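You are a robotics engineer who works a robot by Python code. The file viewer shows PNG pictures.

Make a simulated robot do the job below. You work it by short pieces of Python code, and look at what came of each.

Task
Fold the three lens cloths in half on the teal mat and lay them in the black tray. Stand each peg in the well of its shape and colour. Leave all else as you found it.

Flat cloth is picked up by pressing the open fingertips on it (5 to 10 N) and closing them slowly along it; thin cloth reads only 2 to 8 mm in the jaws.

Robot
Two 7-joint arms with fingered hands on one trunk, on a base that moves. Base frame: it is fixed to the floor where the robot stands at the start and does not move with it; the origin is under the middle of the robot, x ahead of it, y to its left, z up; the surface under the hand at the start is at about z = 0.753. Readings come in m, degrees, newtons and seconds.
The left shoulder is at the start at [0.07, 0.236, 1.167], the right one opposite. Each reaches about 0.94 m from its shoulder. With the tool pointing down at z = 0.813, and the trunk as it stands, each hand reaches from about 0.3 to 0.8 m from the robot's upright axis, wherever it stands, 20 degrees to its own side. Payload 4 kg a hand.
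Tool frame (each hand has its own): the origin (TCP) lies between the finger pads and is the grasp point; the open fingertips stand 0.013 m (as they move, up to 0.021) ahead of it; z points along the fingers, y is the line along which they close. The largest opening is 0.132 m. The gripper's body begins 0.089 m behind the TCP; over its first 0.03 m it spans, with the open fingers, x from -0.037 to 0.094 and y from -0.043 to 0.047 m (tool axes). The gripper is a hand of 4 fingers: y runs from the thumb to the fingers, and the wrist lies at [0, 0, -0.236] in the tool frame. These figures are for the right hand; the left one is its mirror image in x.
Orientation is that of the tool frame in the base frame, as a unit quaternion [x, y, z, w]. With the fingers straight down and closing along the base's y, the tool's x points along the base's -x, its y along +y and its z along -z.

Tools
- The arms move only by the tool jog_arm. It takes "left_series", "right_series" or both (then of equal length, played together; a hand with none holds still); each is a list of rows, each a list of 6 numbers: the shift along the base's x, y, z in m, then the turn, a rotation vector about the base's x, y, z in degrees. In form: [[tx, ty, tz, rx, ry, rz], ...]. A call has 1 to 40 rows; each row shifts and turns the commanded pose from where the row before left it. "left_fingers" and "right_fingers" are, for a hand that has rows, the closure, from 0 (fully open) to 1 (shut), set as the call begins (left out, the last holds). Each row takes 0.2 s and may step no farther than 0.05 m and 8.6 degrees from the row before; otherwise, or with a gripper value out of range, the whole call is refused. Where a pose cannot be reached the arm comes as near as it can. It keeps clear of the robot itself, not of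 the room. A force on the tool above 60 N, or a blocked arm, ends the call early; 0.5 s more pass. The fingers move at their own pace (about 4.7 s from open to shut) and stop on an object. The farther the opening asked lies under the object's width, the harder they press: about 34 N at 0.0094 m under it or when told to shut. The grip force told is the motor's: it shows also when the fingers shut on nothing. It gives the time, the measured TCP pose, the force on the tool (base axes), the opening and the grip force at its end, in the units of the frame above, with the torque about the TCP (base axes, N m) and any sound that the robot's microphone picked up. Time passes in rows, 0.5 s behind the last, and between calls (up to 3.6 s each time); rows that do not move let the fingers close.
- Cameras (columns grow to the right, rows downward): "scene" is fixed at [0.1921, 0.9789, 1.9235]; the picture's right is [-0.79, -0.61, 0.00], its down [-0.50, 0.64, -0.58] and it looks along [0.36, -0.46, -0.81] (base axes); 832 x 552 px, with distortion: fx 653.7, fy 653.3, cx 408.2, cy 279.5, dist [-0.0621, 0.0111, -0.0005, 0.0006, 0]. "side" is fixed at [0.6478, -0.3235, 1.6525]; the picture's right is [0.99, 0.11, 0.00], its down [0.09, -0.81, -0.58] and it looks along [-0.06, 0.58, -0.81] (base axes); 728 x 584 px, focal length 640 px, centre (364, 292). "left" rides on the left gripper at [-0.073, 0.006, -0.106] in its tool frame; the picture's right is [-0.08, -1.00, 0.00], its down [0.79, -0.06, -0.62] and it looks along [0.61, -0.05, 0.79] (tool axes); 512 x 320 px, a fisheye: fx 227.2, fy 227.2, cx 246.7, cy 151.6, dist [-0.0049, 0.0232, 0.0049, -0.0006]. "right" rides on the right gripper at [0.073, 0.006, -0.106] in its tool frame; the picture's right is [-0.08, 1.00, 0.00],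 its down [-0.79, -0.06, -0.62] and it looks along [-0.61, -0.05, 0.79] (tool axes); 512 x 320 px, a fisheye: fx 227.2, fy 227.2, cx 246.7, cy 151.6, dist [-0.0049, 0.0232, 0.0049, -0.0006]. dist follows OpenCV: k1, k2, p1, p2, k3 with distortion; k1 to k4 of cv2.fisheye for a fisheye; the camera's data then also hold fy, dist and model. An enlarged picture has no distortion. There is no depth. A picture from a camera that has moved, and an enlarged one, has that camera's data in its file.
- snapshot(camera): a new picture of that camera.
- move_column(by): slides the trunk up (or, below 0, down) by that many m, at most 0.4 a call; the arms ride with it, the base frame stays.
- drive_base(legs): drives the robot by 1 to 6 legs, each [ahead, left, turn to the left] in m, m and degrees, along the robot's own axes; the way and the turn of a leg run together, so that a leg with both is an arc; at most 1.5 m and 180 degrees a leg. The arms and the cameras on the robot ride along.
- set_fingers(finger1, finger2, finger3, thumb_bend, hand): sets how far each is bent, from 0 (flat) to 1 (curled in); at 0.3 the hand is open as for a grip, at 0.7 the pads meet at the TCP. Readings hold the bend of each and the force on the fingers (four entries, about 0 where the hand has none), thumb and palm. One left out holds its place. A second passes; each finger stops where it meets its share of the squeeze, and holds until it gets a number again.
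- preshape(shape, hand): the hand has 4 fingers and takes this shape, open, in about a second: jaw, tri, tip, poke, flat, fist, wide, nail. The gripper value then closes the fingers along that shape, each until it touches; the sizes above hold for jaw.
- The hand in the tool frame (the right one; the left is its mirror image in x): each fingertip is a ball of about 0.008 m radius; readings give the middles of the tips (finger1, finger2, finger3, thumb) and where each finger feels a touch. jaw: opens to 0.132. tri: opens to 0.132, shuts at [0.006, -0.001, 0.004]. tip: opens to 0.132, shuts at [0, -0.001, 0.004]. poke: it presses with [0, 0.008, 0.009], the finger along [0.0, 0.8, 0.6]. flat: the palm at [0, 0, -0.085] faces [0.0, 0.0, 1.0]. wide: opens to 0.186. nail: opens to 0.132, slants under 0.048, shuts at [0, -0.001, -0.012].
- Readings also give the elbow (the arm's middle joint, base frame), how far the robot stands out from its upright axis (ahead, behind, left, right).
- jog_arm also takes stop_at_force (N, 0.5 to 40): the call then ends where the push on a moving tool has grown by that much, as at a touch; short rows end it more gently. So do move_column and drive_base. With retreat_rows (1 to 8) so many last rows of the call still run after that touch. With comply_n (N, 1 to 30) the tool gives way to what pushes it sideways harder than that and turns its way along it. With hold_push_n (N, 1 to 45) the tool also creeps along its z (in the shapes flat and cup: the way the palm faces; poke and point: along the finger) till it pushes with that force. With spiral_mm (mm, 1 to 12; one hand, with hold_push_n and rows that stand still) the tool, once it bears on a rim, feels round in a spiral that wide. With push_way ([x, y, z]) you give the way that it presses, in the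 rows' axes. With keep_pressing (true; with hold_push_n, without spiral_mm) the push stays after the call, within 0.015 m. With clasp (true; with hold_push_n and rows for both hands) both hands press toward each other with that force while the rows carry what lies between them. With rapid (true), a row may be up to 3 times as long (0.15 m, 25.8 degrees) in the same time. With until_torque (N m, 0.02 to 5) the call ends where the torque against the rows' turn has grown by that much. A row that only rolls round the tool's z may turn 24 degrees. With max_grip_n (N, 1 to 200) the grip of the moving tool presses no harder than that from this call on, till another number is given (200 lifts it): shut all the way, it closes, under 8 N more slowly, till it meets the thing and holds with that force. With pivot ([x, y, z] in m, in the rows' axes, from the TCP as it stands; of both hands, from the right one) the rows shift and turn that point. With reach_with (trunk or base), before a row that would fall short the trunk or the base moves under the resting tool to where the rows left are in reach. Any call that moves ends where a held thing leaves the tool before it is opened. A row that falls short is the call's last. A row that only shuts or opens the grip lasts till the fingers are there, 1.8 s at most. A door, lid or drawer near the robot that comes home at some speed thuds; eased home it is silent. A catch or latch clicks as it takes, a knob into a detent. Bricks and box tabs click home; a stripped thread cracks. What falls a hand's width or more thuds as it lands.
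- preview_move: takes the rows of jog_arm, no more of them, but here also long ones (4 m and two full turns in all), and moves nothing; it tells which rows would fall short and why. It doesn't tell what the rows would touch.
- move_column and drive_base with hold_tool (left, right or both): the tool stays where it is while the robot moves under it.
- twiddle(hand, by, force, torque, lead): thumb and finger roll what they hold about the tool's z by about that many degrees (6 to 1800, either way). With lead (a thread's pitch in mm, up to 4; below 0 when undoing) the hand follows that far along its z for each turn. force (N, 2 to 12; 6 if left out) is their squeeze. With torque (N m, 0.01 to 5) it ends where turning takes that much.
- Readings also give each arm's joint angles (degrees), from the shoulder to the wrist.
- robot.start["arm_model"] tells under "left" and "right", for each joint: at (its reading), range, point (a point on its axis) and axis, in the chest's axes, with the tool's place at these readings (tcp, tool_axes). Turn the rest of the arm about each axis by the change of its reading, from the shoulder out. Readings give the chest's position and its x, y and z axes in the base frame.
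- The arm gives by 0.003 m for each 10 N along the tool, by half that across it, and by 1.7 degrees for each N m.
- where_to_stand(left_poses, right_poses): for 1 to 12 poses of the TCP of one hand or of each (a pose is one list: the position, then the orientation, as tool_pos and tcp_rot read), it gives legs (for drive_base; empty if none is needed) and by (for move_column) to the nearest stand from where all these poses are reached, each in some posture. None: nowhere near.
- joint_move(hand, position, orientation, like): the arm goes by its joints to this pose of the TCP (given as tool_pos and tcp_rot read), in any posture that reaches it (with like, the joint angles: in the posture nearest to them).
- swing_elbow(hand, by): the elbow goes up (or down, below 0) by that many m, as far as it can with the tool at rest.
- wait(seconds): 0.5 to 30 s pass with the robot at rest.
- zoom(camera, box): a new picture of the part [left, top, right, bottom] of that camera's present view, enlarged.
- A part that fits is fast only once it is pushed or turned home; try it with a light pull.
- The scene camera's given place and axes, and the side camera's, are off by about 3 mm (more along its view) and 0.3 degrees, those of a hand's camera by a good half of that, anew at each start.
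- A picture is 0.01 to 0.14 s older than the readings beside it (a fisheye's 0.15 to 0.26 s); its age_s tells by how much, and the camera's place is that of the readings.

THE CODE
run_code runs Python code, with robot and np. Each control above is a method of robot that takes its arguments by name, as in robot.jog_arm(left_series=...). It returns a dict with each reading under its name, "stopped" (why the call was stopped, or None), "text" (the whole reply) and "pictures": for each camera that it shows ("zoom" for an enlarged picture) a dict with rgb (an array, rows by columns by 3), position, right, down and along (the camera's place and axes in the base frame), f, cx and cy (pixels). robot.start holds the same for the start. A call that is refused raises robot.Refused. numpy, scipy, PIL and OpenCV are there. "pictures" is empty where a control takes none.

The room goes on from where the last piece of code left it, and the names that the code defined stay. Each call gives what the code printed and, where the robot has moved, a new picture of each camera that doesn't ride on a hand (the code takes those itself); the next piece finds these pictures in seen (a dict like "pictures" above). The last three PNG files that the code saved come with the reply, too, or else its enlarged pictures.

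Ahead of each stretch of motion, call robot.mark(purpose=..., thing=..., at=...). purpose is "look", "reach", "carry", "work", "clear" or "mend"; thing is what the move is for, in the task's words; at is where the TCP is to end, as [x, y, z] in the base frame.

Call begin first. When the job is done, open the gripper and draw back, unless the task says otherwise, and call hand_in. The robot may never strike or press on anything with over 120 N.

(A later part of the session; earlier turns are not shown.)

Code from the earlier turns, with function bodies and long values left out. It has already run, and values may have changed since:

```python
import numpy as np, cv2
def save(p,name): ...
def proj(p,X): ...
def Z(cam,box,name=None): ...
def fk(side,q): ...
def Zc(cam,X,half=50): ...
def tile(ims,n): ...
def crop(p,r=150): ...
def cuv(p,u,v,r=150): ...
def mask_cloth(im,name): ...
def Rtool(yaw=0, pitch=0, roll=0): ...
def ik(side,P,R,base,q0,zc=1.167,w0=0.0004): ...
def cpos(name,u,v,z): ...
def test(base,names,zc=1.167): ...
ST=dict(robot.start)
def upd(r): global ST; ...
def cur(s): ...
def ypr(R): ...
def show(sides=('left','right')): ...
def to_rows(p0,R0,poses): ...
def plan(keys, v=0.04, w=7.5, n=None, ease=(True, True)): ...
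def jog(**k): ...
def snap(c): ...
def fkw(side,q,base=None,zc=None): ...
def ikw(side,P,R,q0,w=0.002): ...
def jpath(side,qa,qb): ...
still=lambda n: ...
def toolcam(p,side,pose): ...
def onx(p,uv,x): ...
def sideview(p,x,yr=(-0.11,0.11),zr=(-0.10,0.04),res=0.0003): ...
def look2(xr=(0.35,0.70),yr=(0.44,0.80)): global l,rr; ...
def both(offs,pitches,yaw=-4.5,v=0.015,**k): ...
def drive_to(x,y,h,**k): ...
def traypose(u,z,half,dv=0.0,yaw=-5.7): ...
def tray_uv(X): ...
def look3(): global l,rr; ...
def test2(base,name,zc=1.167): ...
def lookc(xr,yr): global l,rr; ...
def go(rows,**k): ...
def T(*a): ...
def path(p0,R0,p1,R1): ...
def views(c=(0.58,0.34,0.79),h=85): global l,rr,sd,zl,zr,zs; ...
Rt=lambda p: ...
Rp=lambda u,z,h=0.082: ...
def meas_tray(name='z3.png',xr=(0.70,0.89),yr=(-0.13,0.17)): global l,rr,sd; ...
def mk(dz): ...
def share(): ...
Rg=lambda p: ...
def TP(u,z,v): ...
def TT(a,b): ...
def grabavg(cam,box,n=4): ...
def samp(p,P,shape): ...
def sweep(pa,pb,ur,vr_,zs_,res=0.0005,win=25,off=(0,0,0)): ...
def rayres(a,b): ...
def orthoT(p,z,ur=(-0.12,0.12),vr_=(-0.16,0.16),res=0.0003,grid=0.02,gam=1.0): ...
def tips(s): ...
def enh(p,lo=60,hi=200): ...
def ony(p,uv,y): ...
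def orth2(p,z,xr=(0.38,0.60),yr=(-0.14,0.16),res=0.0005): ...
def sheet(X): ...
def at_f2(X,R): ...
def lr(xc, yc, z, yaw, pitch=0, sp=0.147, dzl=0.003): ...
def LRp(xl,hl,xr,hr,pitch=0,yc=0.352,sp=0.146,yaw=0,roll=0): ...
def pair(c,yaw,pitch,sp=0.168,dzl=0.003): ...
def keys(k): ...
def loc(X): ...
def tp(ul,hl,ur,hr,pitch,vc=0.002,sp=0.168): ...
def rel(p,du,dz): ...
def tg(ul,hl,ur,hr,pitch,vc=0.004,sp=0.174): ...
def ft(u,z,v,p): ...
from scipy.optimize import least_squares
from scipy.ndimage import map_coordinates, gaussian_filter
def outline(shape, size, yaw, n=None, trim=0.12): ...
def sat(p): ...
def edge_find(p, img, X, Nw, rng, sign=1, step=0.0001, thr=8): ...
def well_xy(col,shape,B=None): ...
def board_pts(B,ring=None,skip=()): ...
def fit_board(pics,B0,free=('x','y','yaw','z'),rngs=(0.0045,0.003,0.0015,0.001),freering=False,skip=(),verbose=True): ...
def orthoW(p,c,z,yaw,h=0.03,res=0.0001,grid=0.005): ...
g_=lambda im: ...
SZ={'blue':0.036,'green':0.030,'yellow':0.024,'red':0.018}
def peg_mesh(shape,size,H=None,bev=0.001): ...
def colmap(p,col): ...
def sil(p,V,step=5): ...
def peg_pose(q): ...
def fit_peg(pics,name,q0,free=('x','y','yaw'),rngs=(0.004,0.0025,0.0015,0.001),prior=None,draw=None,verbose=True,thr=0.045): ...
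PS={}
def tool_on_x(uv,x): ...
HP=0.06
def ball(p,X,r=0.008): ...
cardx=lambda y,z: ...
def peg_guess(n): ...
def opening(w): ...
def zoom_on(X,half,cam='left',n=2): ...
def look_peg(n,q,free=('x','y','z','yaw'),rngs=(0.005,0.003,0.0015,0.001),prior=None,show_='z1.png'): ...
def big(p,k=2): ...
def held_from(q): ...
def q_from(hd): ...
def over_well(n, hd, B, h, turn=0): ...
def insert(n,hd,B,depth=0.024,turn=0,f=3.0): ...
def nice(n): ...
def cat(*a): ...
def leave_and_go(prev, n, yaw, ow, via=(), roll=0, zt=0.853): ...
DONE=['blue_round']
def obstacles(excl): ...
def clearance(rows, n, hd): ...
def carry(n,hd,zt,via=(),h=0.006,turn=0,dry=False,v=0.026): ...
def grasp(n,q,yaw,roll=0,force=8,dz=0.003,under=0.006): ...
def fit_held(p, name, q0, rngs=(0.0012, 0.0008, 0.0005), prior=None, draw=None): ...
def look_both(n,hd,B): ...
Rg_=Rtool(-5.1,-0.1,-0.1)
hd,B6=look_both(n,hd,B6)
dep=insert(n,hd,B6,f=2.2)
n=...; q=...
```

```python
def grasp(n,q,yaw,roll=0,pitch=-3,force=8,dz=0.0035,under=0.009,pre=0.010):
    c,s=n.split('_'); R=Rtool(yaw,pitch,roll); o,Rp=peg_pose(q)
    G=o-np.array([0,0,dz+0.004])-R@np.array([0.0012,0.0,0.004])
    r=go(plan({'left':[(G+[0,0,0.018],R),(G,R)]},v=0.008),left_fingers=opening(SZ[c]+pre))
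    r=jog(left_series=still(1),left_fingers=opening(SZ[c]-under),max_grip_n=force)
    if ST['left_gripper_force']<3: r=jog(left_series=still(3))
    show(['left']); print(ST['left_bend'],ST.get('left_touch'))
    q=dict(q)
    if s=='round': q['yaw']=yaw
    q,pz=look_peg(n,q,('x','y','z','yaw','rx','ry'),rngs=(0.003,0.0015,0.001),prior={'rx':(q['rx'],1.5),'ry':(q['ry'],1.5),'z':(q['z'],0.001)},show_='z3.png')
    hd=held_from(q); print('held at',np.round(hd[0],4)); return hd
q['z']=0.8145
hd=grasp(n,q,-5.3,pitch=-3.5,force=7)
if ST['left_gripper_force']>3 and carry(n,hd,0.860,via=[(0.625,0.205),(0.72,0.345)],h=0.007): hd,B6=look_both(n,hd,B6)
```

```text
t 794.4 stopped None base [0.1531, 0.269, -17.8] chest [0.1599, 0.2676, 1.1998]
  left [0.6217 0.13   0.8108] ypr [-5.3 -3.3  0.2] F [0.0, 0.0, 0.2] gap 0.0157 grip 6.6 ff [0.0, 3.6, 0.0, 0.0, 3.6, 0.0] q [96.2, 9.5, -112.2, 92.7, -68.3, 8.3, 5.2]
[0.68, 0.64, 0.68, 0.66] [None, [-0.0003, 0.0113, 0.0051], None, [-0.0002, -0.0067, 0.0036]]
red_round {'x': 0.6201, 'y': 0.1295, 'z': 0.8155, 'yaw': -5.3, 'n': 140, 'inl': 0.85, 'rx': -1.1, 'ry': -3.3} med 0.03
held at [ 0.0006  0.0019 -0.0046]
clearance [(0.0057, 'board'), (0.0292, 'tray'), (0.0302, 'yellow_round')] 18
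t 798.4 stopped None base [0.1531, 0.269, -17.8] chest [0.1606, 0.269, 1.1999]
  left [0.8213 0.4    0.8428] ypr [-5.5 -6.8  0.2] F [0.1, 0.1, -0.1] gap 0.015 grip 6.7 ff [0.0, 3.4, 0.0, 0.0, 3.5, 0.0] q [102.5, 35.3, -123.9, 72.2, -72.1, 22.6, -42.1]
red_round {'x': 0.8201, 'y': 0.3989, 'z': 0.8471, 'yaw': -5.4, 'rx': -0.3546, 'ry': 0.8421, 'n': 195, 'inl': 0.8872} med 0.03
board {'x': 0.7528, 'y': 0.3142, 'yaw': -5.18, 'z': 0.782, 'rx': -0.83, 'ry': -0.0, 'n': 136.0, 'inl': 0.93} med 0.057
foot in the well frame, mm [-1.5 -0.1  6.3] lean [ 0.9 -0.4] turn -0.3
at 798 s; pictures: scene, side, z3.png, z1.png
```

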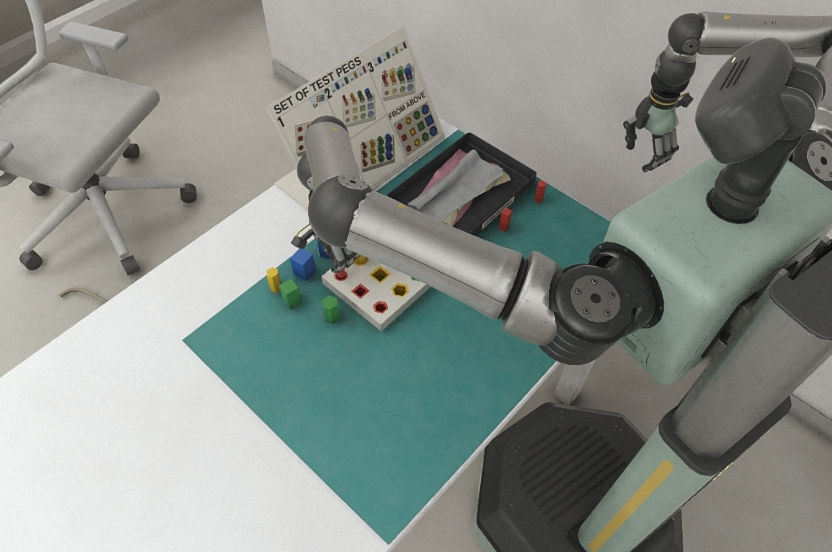

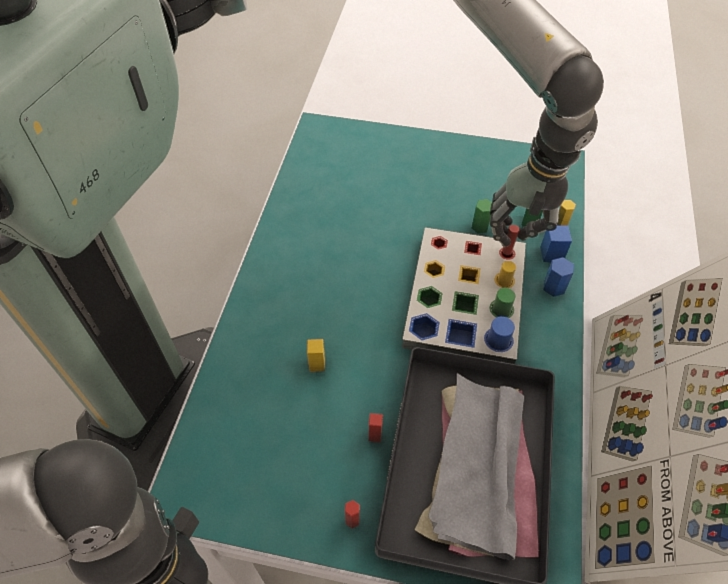

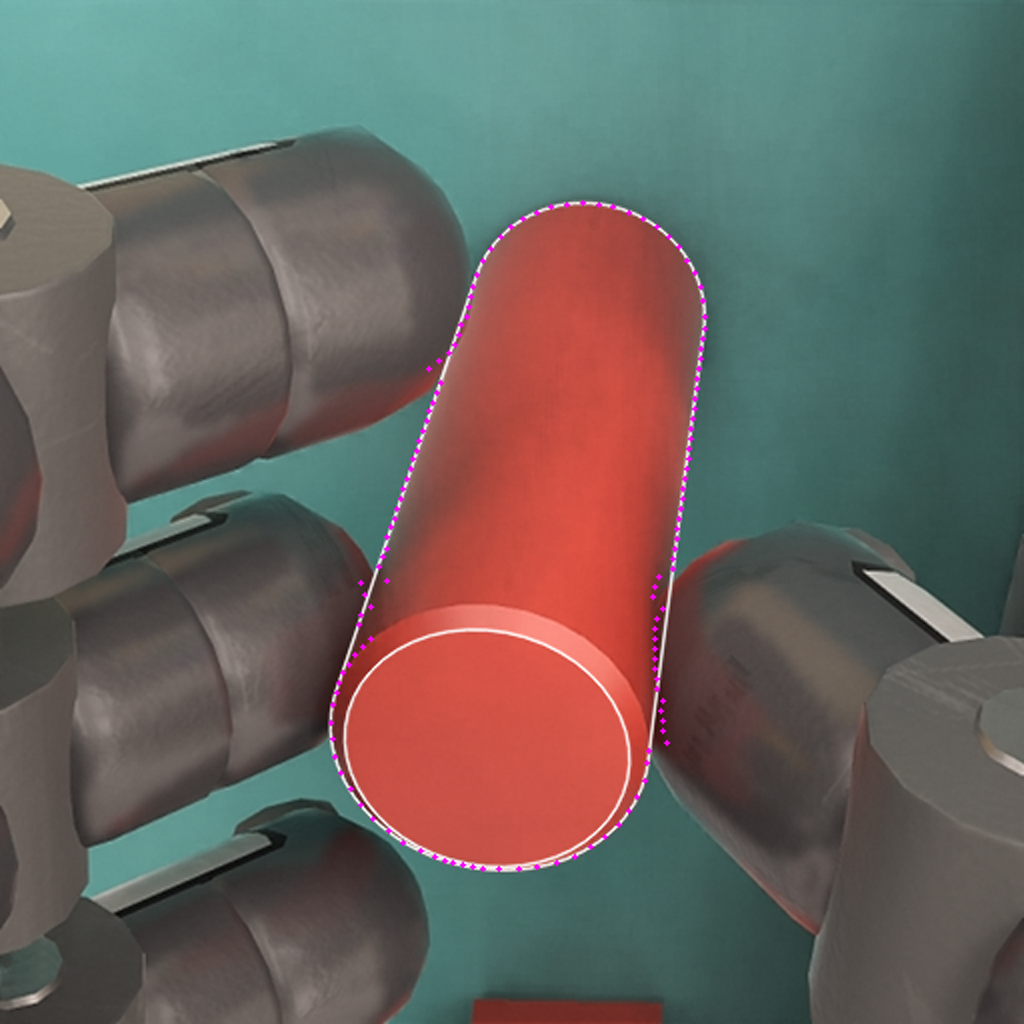

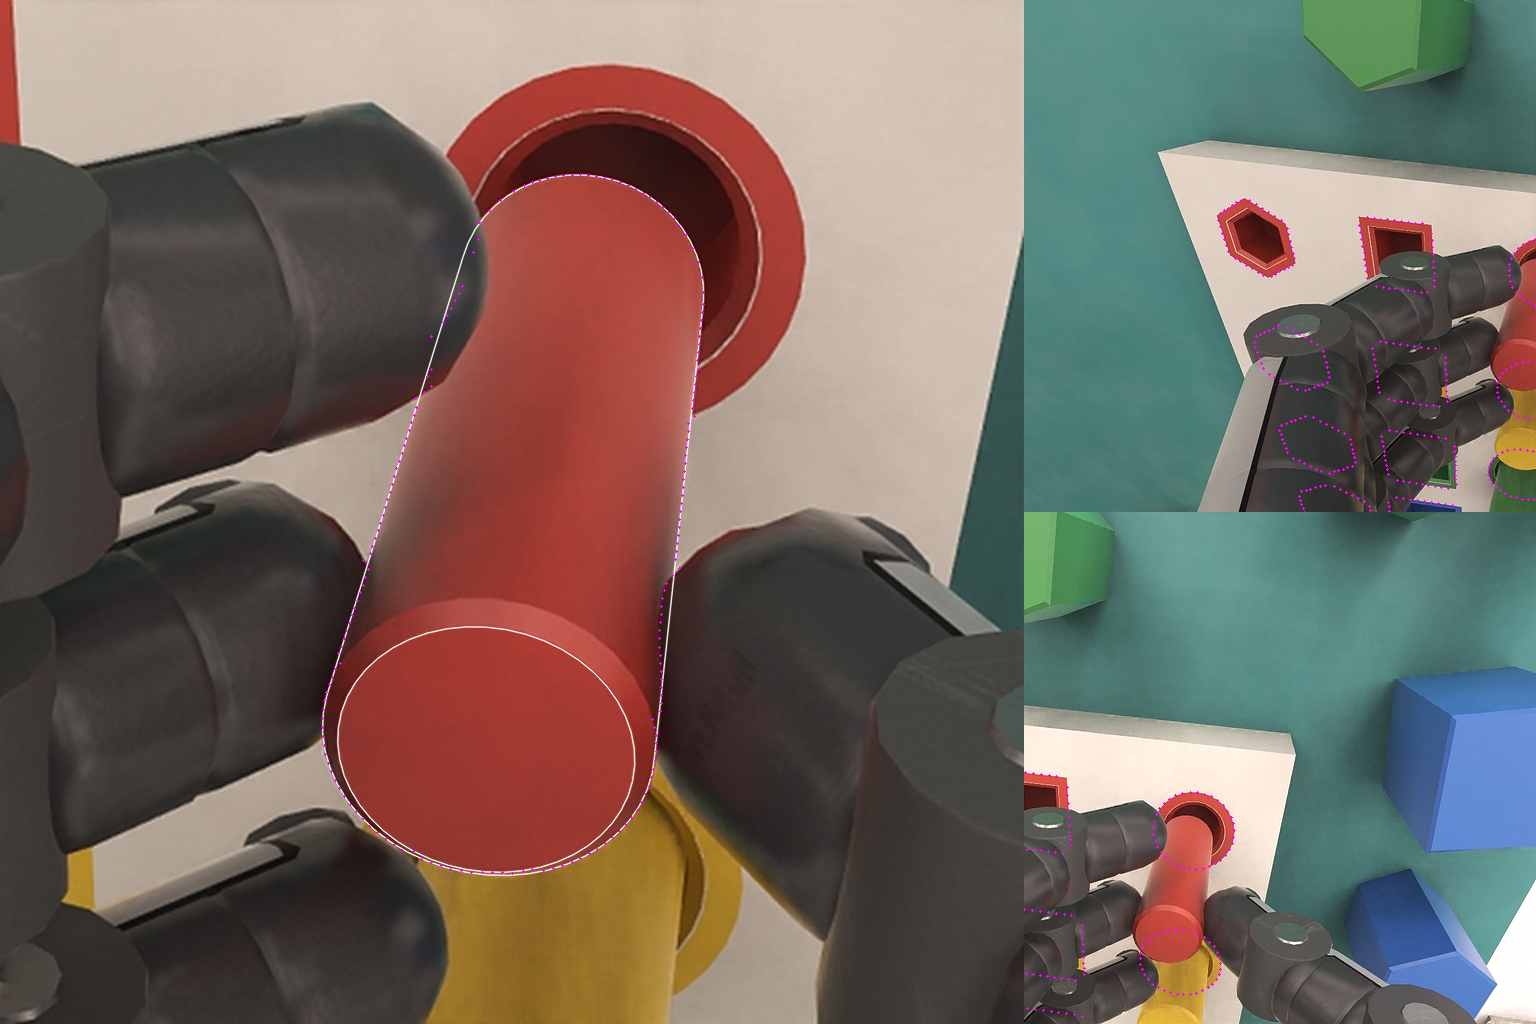

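```python
dep=insert(n,hd,B6,f=2.5)
if dep>0.017:
    DONE.append(n); prev=n; n='blue_sq'
    q=leave_and_go(prev,n,PS[n]['yaw'],0.034,zt=0.853)
```

```text
stopped: stopped in row 11 (left hand): the force on the tool changed by as much as was asked; the commanded pose now lies on the row's line, as far along as the tool got | foot mm [ -0.8  -0.9 -19.9] dF [0.1 0.  0.7] None
t 805.7 stopped None base [0.1531, 0.269, -17.8] chest [0.1606, 0.2689, 1.1996]
  left [0.9029 0.4267 0.8426] ypr [5.1 0.1 0.2] F [0.0, 0.0, 0.0] gap 0.0592 grip 0.1 ff [0.0, 0.0, 0.1, 0.1, 0.1, 0.0] q [99.8, 30.9, -126.8, 54.5, -68.0, 24.6, -41.4]
blue_sq {'x': 0.9059, 'y': 0.4268, 'z': 0.8131, 'yaw': 5.7, 'n': 212, 'inl': 1.0, 'rx': -0.8659, 'ry': 0.0786} med 0.01
at 806 s; pictures: scene, side, z1.png
```

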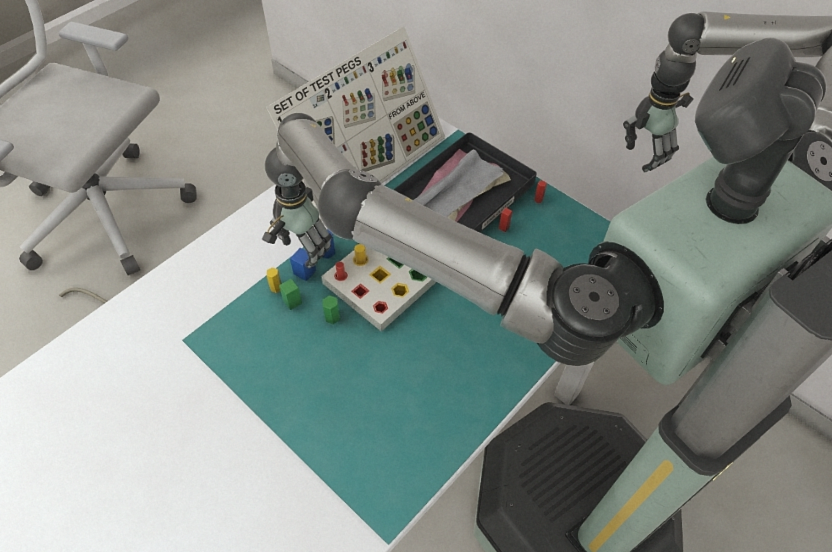

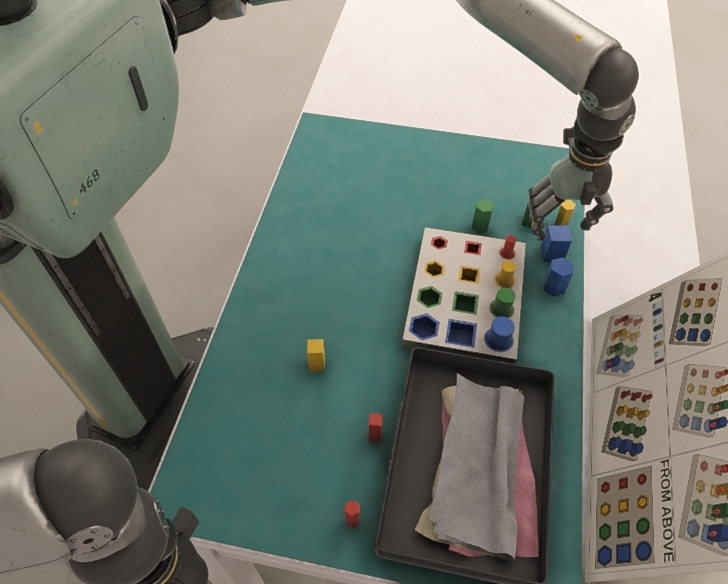

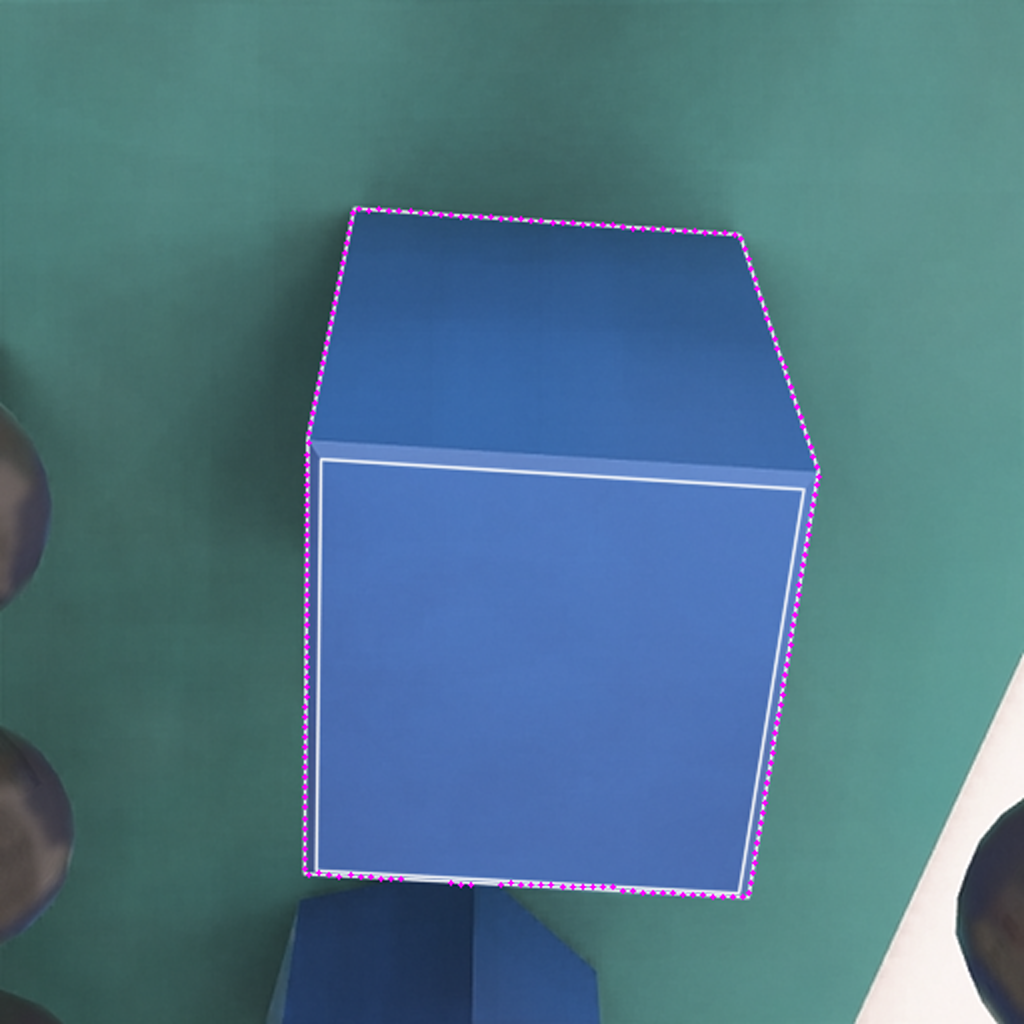

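```python
hd=grasp(n,q,q['yaw'],pitch=0,force=9,dz=0.0028,under=0.008)
if ST['left_gripper_force']>3 and carry(n,hd,0.897,h=0.007): hd,B6=look_both(n,hd,B6)
```

```text
t 809.1 stopped None base [0.1531, 0.269, -17.8] chest [0.1607, 0.2689, 1.1995]
  left [0.9064 0.4278 0.8096] ypr [ 5.6  0.1 -0.4] F [0.4, 0.1, 0.1] gap 0.0311 grip 8.7 ff [2.7, 3.2, 1.2, 0.0, 6.8, 0.0] q [94.8, 30.1, -124.3, 49.9, -66.6, 23.5, -43.2]
[0.6, 0.59, 0.63, 0.61] [[-0.0205, 0.0198, 0.0057], [-0.0001, 0.0203, 0.0049], [0.0155, 0.0196, 0.0037], [-0.0002, -0.0166, 0.0031]]
blue_sq {'x': 0.9059, 'y': 0.4274, 'z': 0.8127, 'yaw': 4.9, 'n': 200, 'inl': 0.965, 'rx': -0.8652, 'ry': -0.3301} med 0.01
held at [ 0.0004  0.0005 -0.0031]
clearance [(0.0083, 'board'), (0.0116, 'blue_round'), (0.0156, 'green_round')] 17
t 812.9 stopped None base [0.1531, 0.269, -17.8] chest [0.1605, 0.2683, 1.2]
  left [0.7446 0.2254 0.8469] ypr [-4.3 -0.2 -0.1] F [0.1, 0.1, -1.0] gap 0.0304 grip 8.8 ff [3.5, 4.0, 1.1, 0.1, 6.8, 0.0] q [101.3, 22.9, -115.4, 87.3, -69.4, 11.5, -12.5]
blue_sq {'x': 0.7442, 'y': 0.2252, 'z': 0.8499, 'yaw': -5.7, 'rx': -0.4663, 'ry': 0.0985, 'n': 282, 'inl': 0.9645} med 0.01
board {'x': 0.7511, 'y': 0.3146, 'yaw': -5.25, 'z': 0.7799, 'rx': -0.79, 'ry': 0.22, 'n': 188.0, 'inl': 0.98} med 0.049
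foot in the well frame, mm [ 1.2 -0.3  8.8] lean [-0.1 -0.3] turn -0.4
at 813 s; pictures: scene, side, z3.png, z1.png
```

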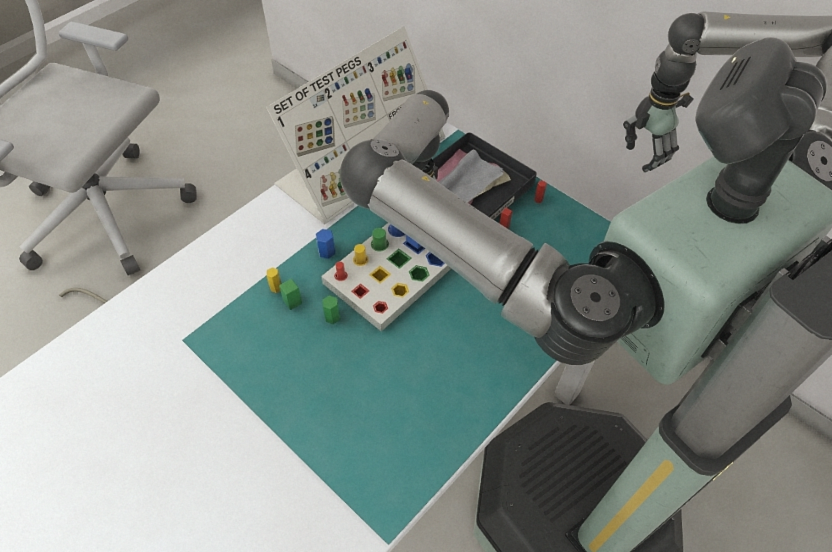

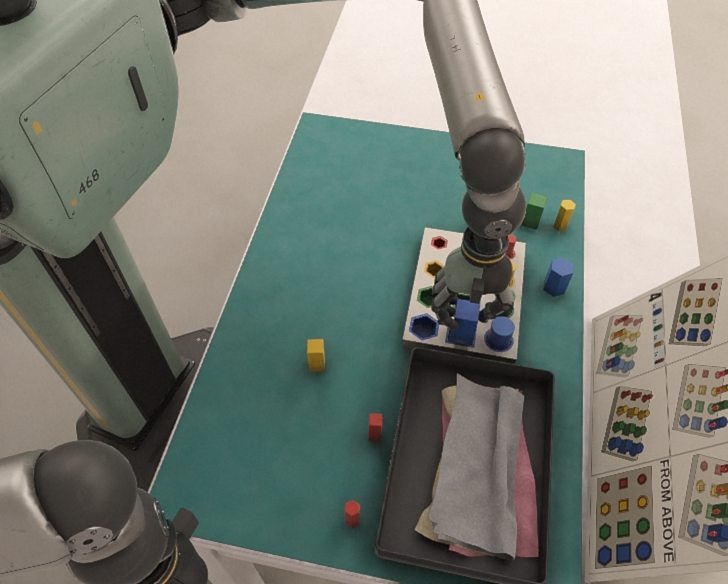

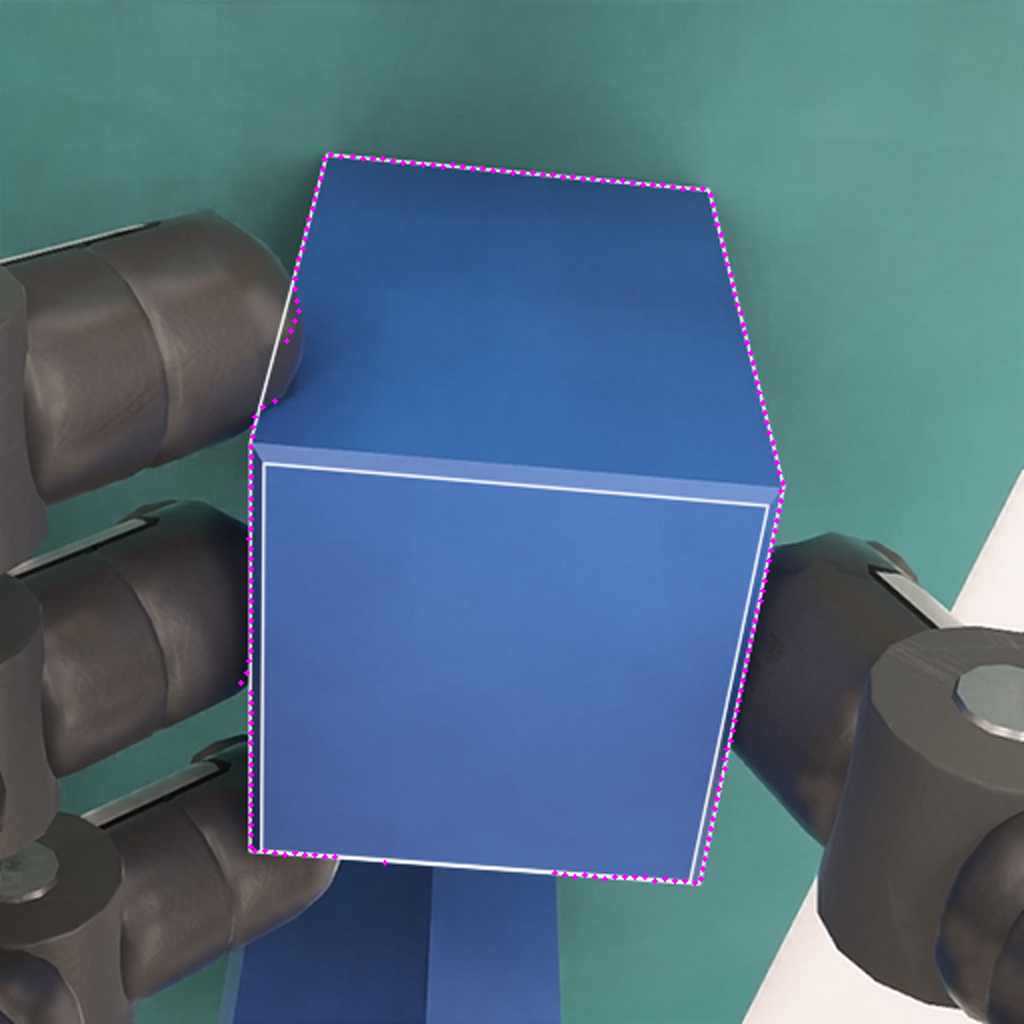

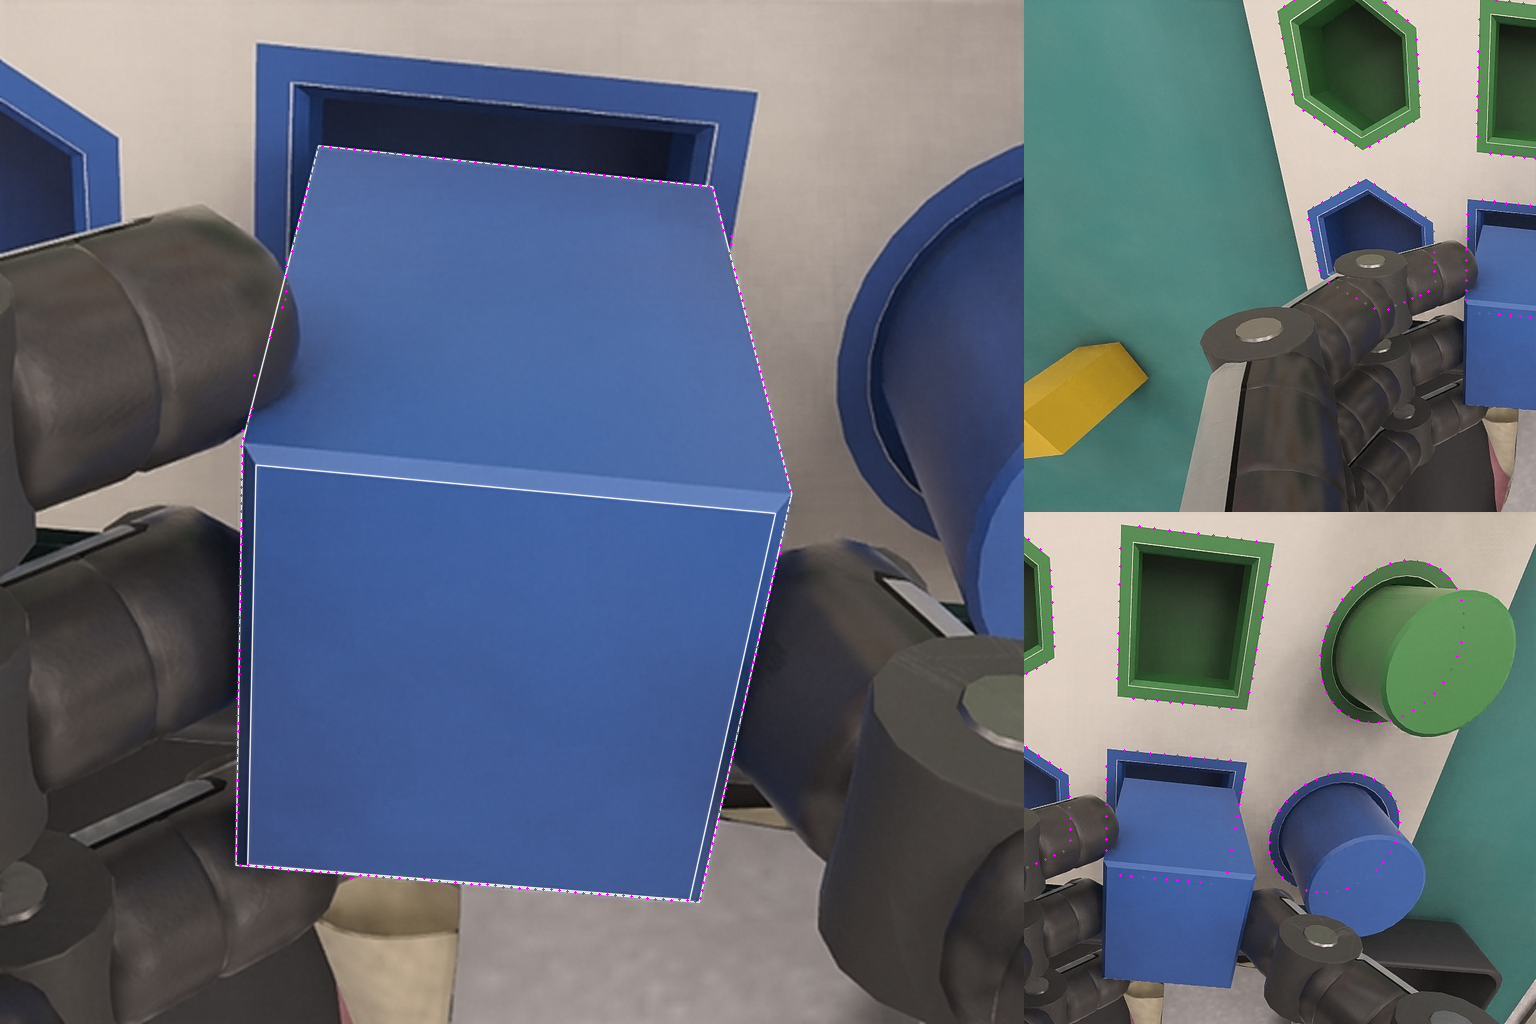

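```python
dep=insert(n,hd,B6,depth=0.0155,f=3); show(['left'])
zl=Z('left',[200,60,340,200]); save(big(zl,2),'z1.png')
zs=Z('side',[440,290,530,365]); save(zs,'z2.png')
```

```text
stopped: None | foot mm [ -0.2   0.8 -15.1] dF [-0.1  0.   0.1] None
t 814.9 stopped None base [0.1531, 0.269, -17.8] chest [0.1605, 0.2682, 1.2]
  left [0.7429 0.2266 0.823 ] ypr [-3.7  0.1 -0.4] F [0.0, 0.1, -0.9] gap 0.0304 grip 9.0 ff [3.5, 4.2, 1.0, 0.0, 6.8, 0.0] q [98.9, 23.0, -115.9, 87.0, -67.5, 9.1, -12.1]
at 815 s; pictures: scene, side, z1.png, z2.png
```

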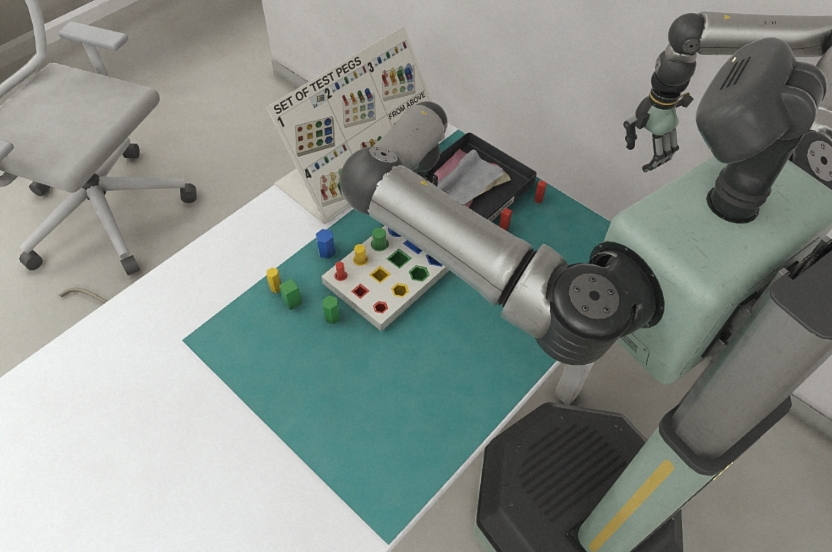

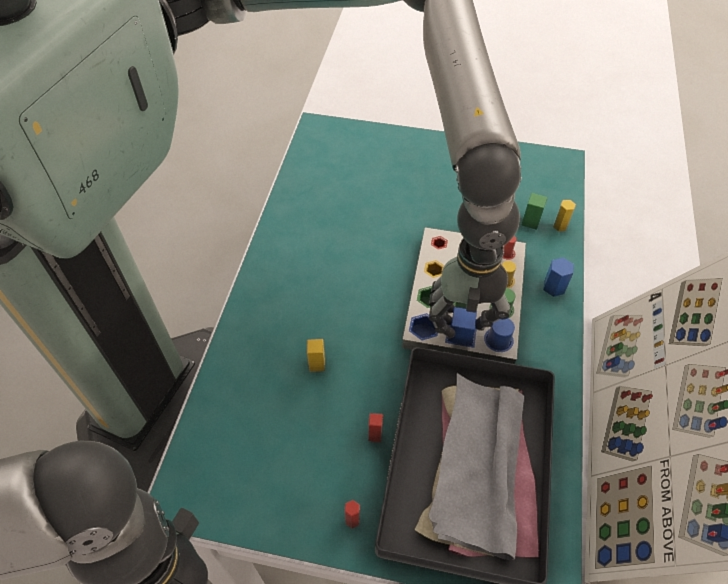

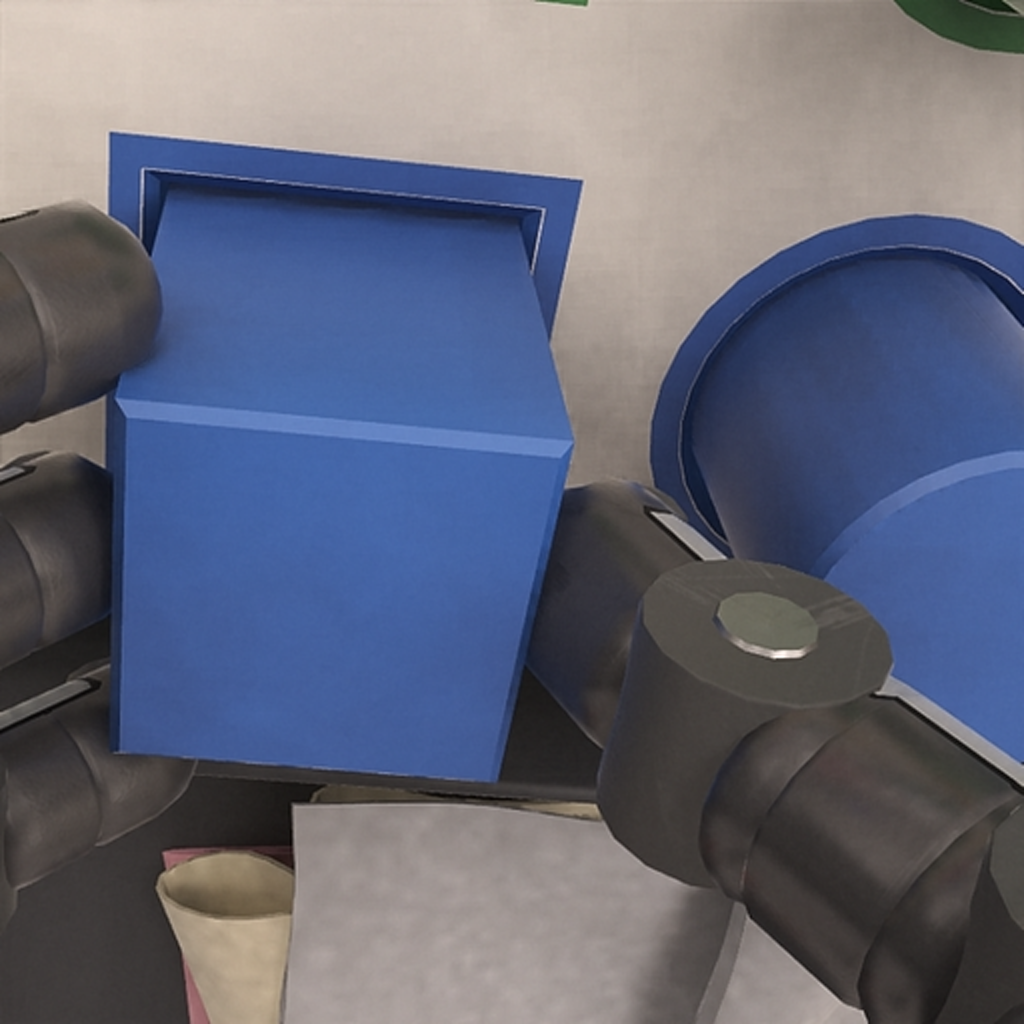

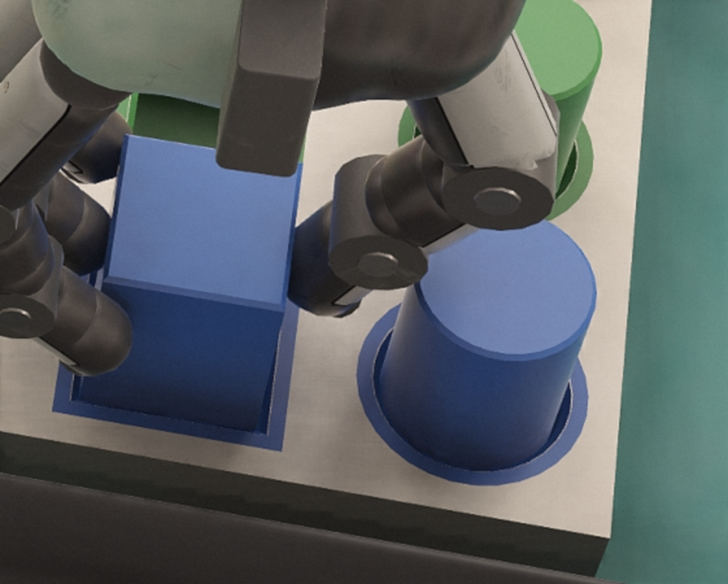

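```python
zb=board_frame(B6)[1][:,2]
z0=cur('left')[0][2]
r=jog(left_series=[[*(-zb*0.0028),0,0,0]]*3,stop_at_force=3); print(r.get('stopped'),z0-cur('left')[0][2],ST['left_force'],ST['left_finger forces'])
DONE.append(n); prev=n; n='green_sq'
q=leave_and_go(prev,n,PS[n]['yaw'],0.0415,zt=0.853)
```

```text
stopped in row 3 (left hand): the force on the tool changed by as much as was asked; the commanded pose now lies on the row's line, as far along as the tool got 0.0041999999999999815 [0.1, -0.1, -0.2] [3.7, 4.0, 0.9, 0.0, 7.2, 0.0]
t 822.3 stopped None base [0.1531, 0.269, -17.8] chest [0.1605, 0.2694, 1.2002]
  left [0.8692 0.5019 0.8422] ypr [-16.4  -0.4  -0.1] F [0.1, 0.1, 0.0] gap 0.0532 grip 0.1 ff [0.0, 0.1, 0.0, 0.1, 0.0, 0.0] q [103.7, 44.2, -127.2, 67.7, -67.8, 19.5, -64.8]
green_sq {'x': 0.872, 'y': 0.5009, 'z': 0.8132, 'yaw': -16.1, 'n': 206, 'inl': 0.9951, 'rx': -1.1, 'ry': 0.1487} med 0.04
at 822 s; pictures: scene, side, z1.png
```

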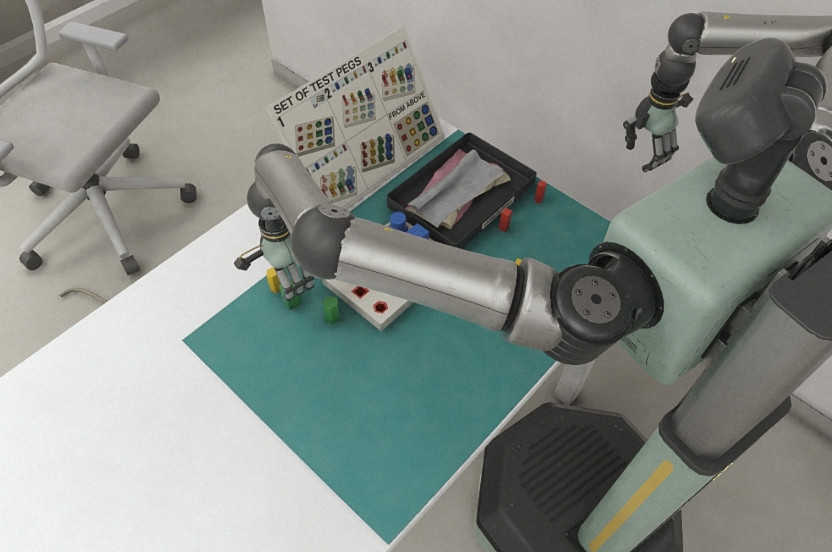

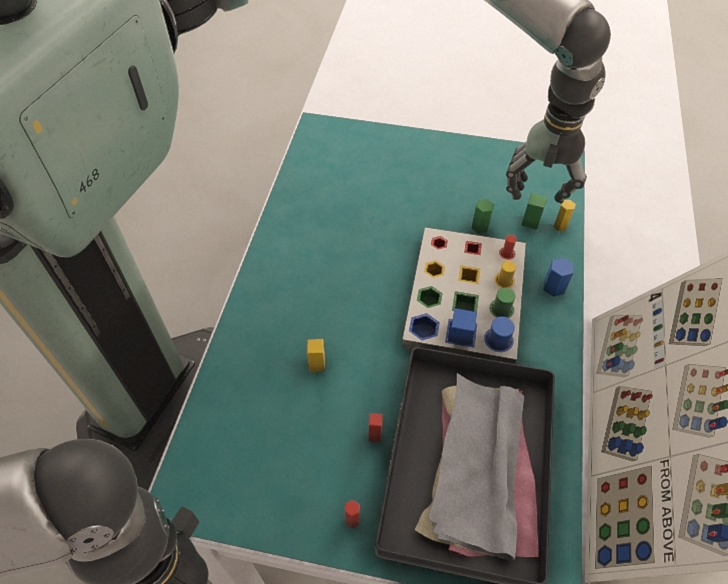

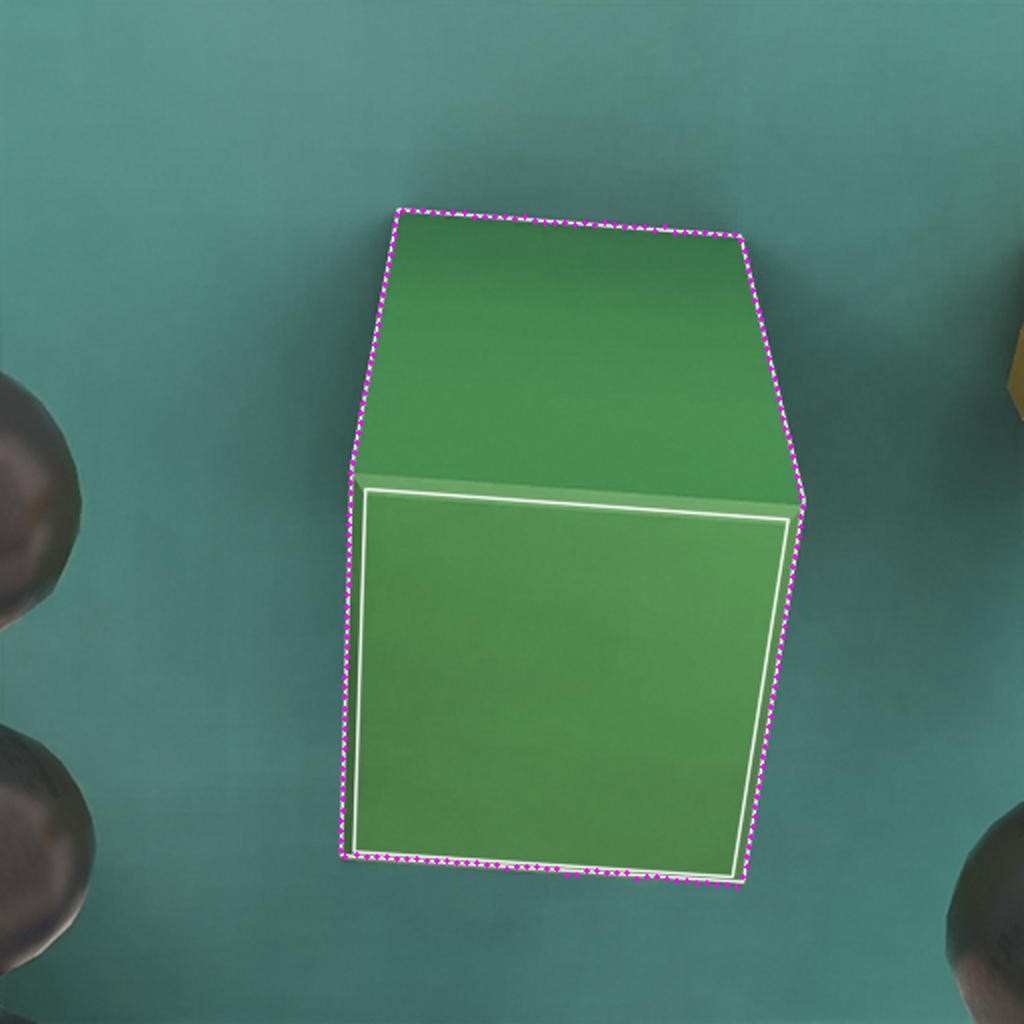

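```python
def grasp(n,q,yaw,roll=0,pitch=0,force=8,dz=0.0035,under=0.009,pre=0.010,v=0.008,ty=0.0008):
    c,s=n.split('_'); R=Rtool(yaw,pitch,roll); o,Rp=peg_pose(q)
    G=o-np.array([0,0,dz+0.004])-R@np.array([0.0010,ty,0.004])
    r=go(plan({'left':[(G+[0,0,0.018],R),(G,R)]},v=v),left_fingers=opening(SZ[c]+pre))
    r=jog(left_series=still(1),left_fingers=opening(SZ[c]-under),max_grip_n=force)
    if ST['left_gripper_force']<3: r=jog(left_series=still(3))
    show(['left']); print(ST['left_bend'],ST.get('left_touch'))
    q=dict(q)
    if s=='round': q['yaw']=yaw
    q,pz=look_peg(n,q,('x','y','z','yaw','rx','ry'),rngs=(0.003,0.0015,0.001),prior={'rx':(q['rx'],1.5),'ry':(q['ry'],1.5),'z':(q['z'],0.001)},show_='z3.png')
    hd=held_from(q); print('held at',np.round(hd[0],4)); return hd
hd=grasp(n,q,q['yaw'],pitch=3,force=8,dz=0.003,pre=0.007,v=0.005,ty=0.0)
if ST['left_gripper_force']>3 and carry(n,hd,0.897,h=0.007): hd,B6=look_both(n,hd,B6)
```

```text
t 825.6 stopped None base [0.1531, 0.269, -17.8] chest [0.1603, 0.2695, 1.202]
  left [0.8719 0.5016 0.8097] ypr [-15.9   3.    0. ] F [-0.2, 0.0, 0.4] gap 0.0266 grip 8.3 ff [1.3, 3.7, 0.0, 0.0, 4.9, 0.1] q [98.1, 47.3, -121.9, 69.7, -64.2, 12.5, -63.9]
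[0.63, 0.61, 0.66, 0.62] [[-0.0179, 0.0167, 0.0042], [0.0002, 0.0154, 0.0054], None, [0.0, -0.0148, 0.0021]]
green_sq {'x': 0.8721, 'y': 0.5029, 'z': 0.8137, 'yaw': -16.1, 'n': 204, 'inl': 0.9755, 'rx': -1.1, 'ry': -0.3967} med 0.03
held at [-0.0013 -0.0001 -0.004 ]
clearance [(0.0074, 'board'), (0.0141, 'blue_sq'), (0.015, 'yellow_hex')] 17
t 829.6 stopped None base [0.1531, 0.269, -17.8] chest [0.1602, 0.2685, 1.1995]
  left [0.7487 0.2833 0.8436] ypr [-5.1  2.5  0.2] F [0.2, 0.1, -0.4] gap 0.0248 grip 7.8 ff [1.8, 4.8, 0.1, 0.0, 6.3, 0.1] q [103.3, 31.8, -117.9, 95.8, -67.6, 6.6, -14.3]
green_sq {'x': 0.7491, 'y': 0.2844, 'z': 0.8474, 'yaw': -5.7, 'rx': -0.762, 'ry': -0.7984, 'n': 257, 'inl': 0.9611} med 0.0
board {'x': 0.7521, 'y': 0.3149, 'yaw': -5.27, 'z': 0.7818, 'rx': -0.71, 'ry': 0.13, 'n': 220.0, 'inl': 0.95} med 0.043
foot in the well frame, mm [ 0.6 -1.4  5.2] lean [-0.9 -0. ] turn -0.4
at 830 s; pictures: scene, side, z3.png, z1.png
```

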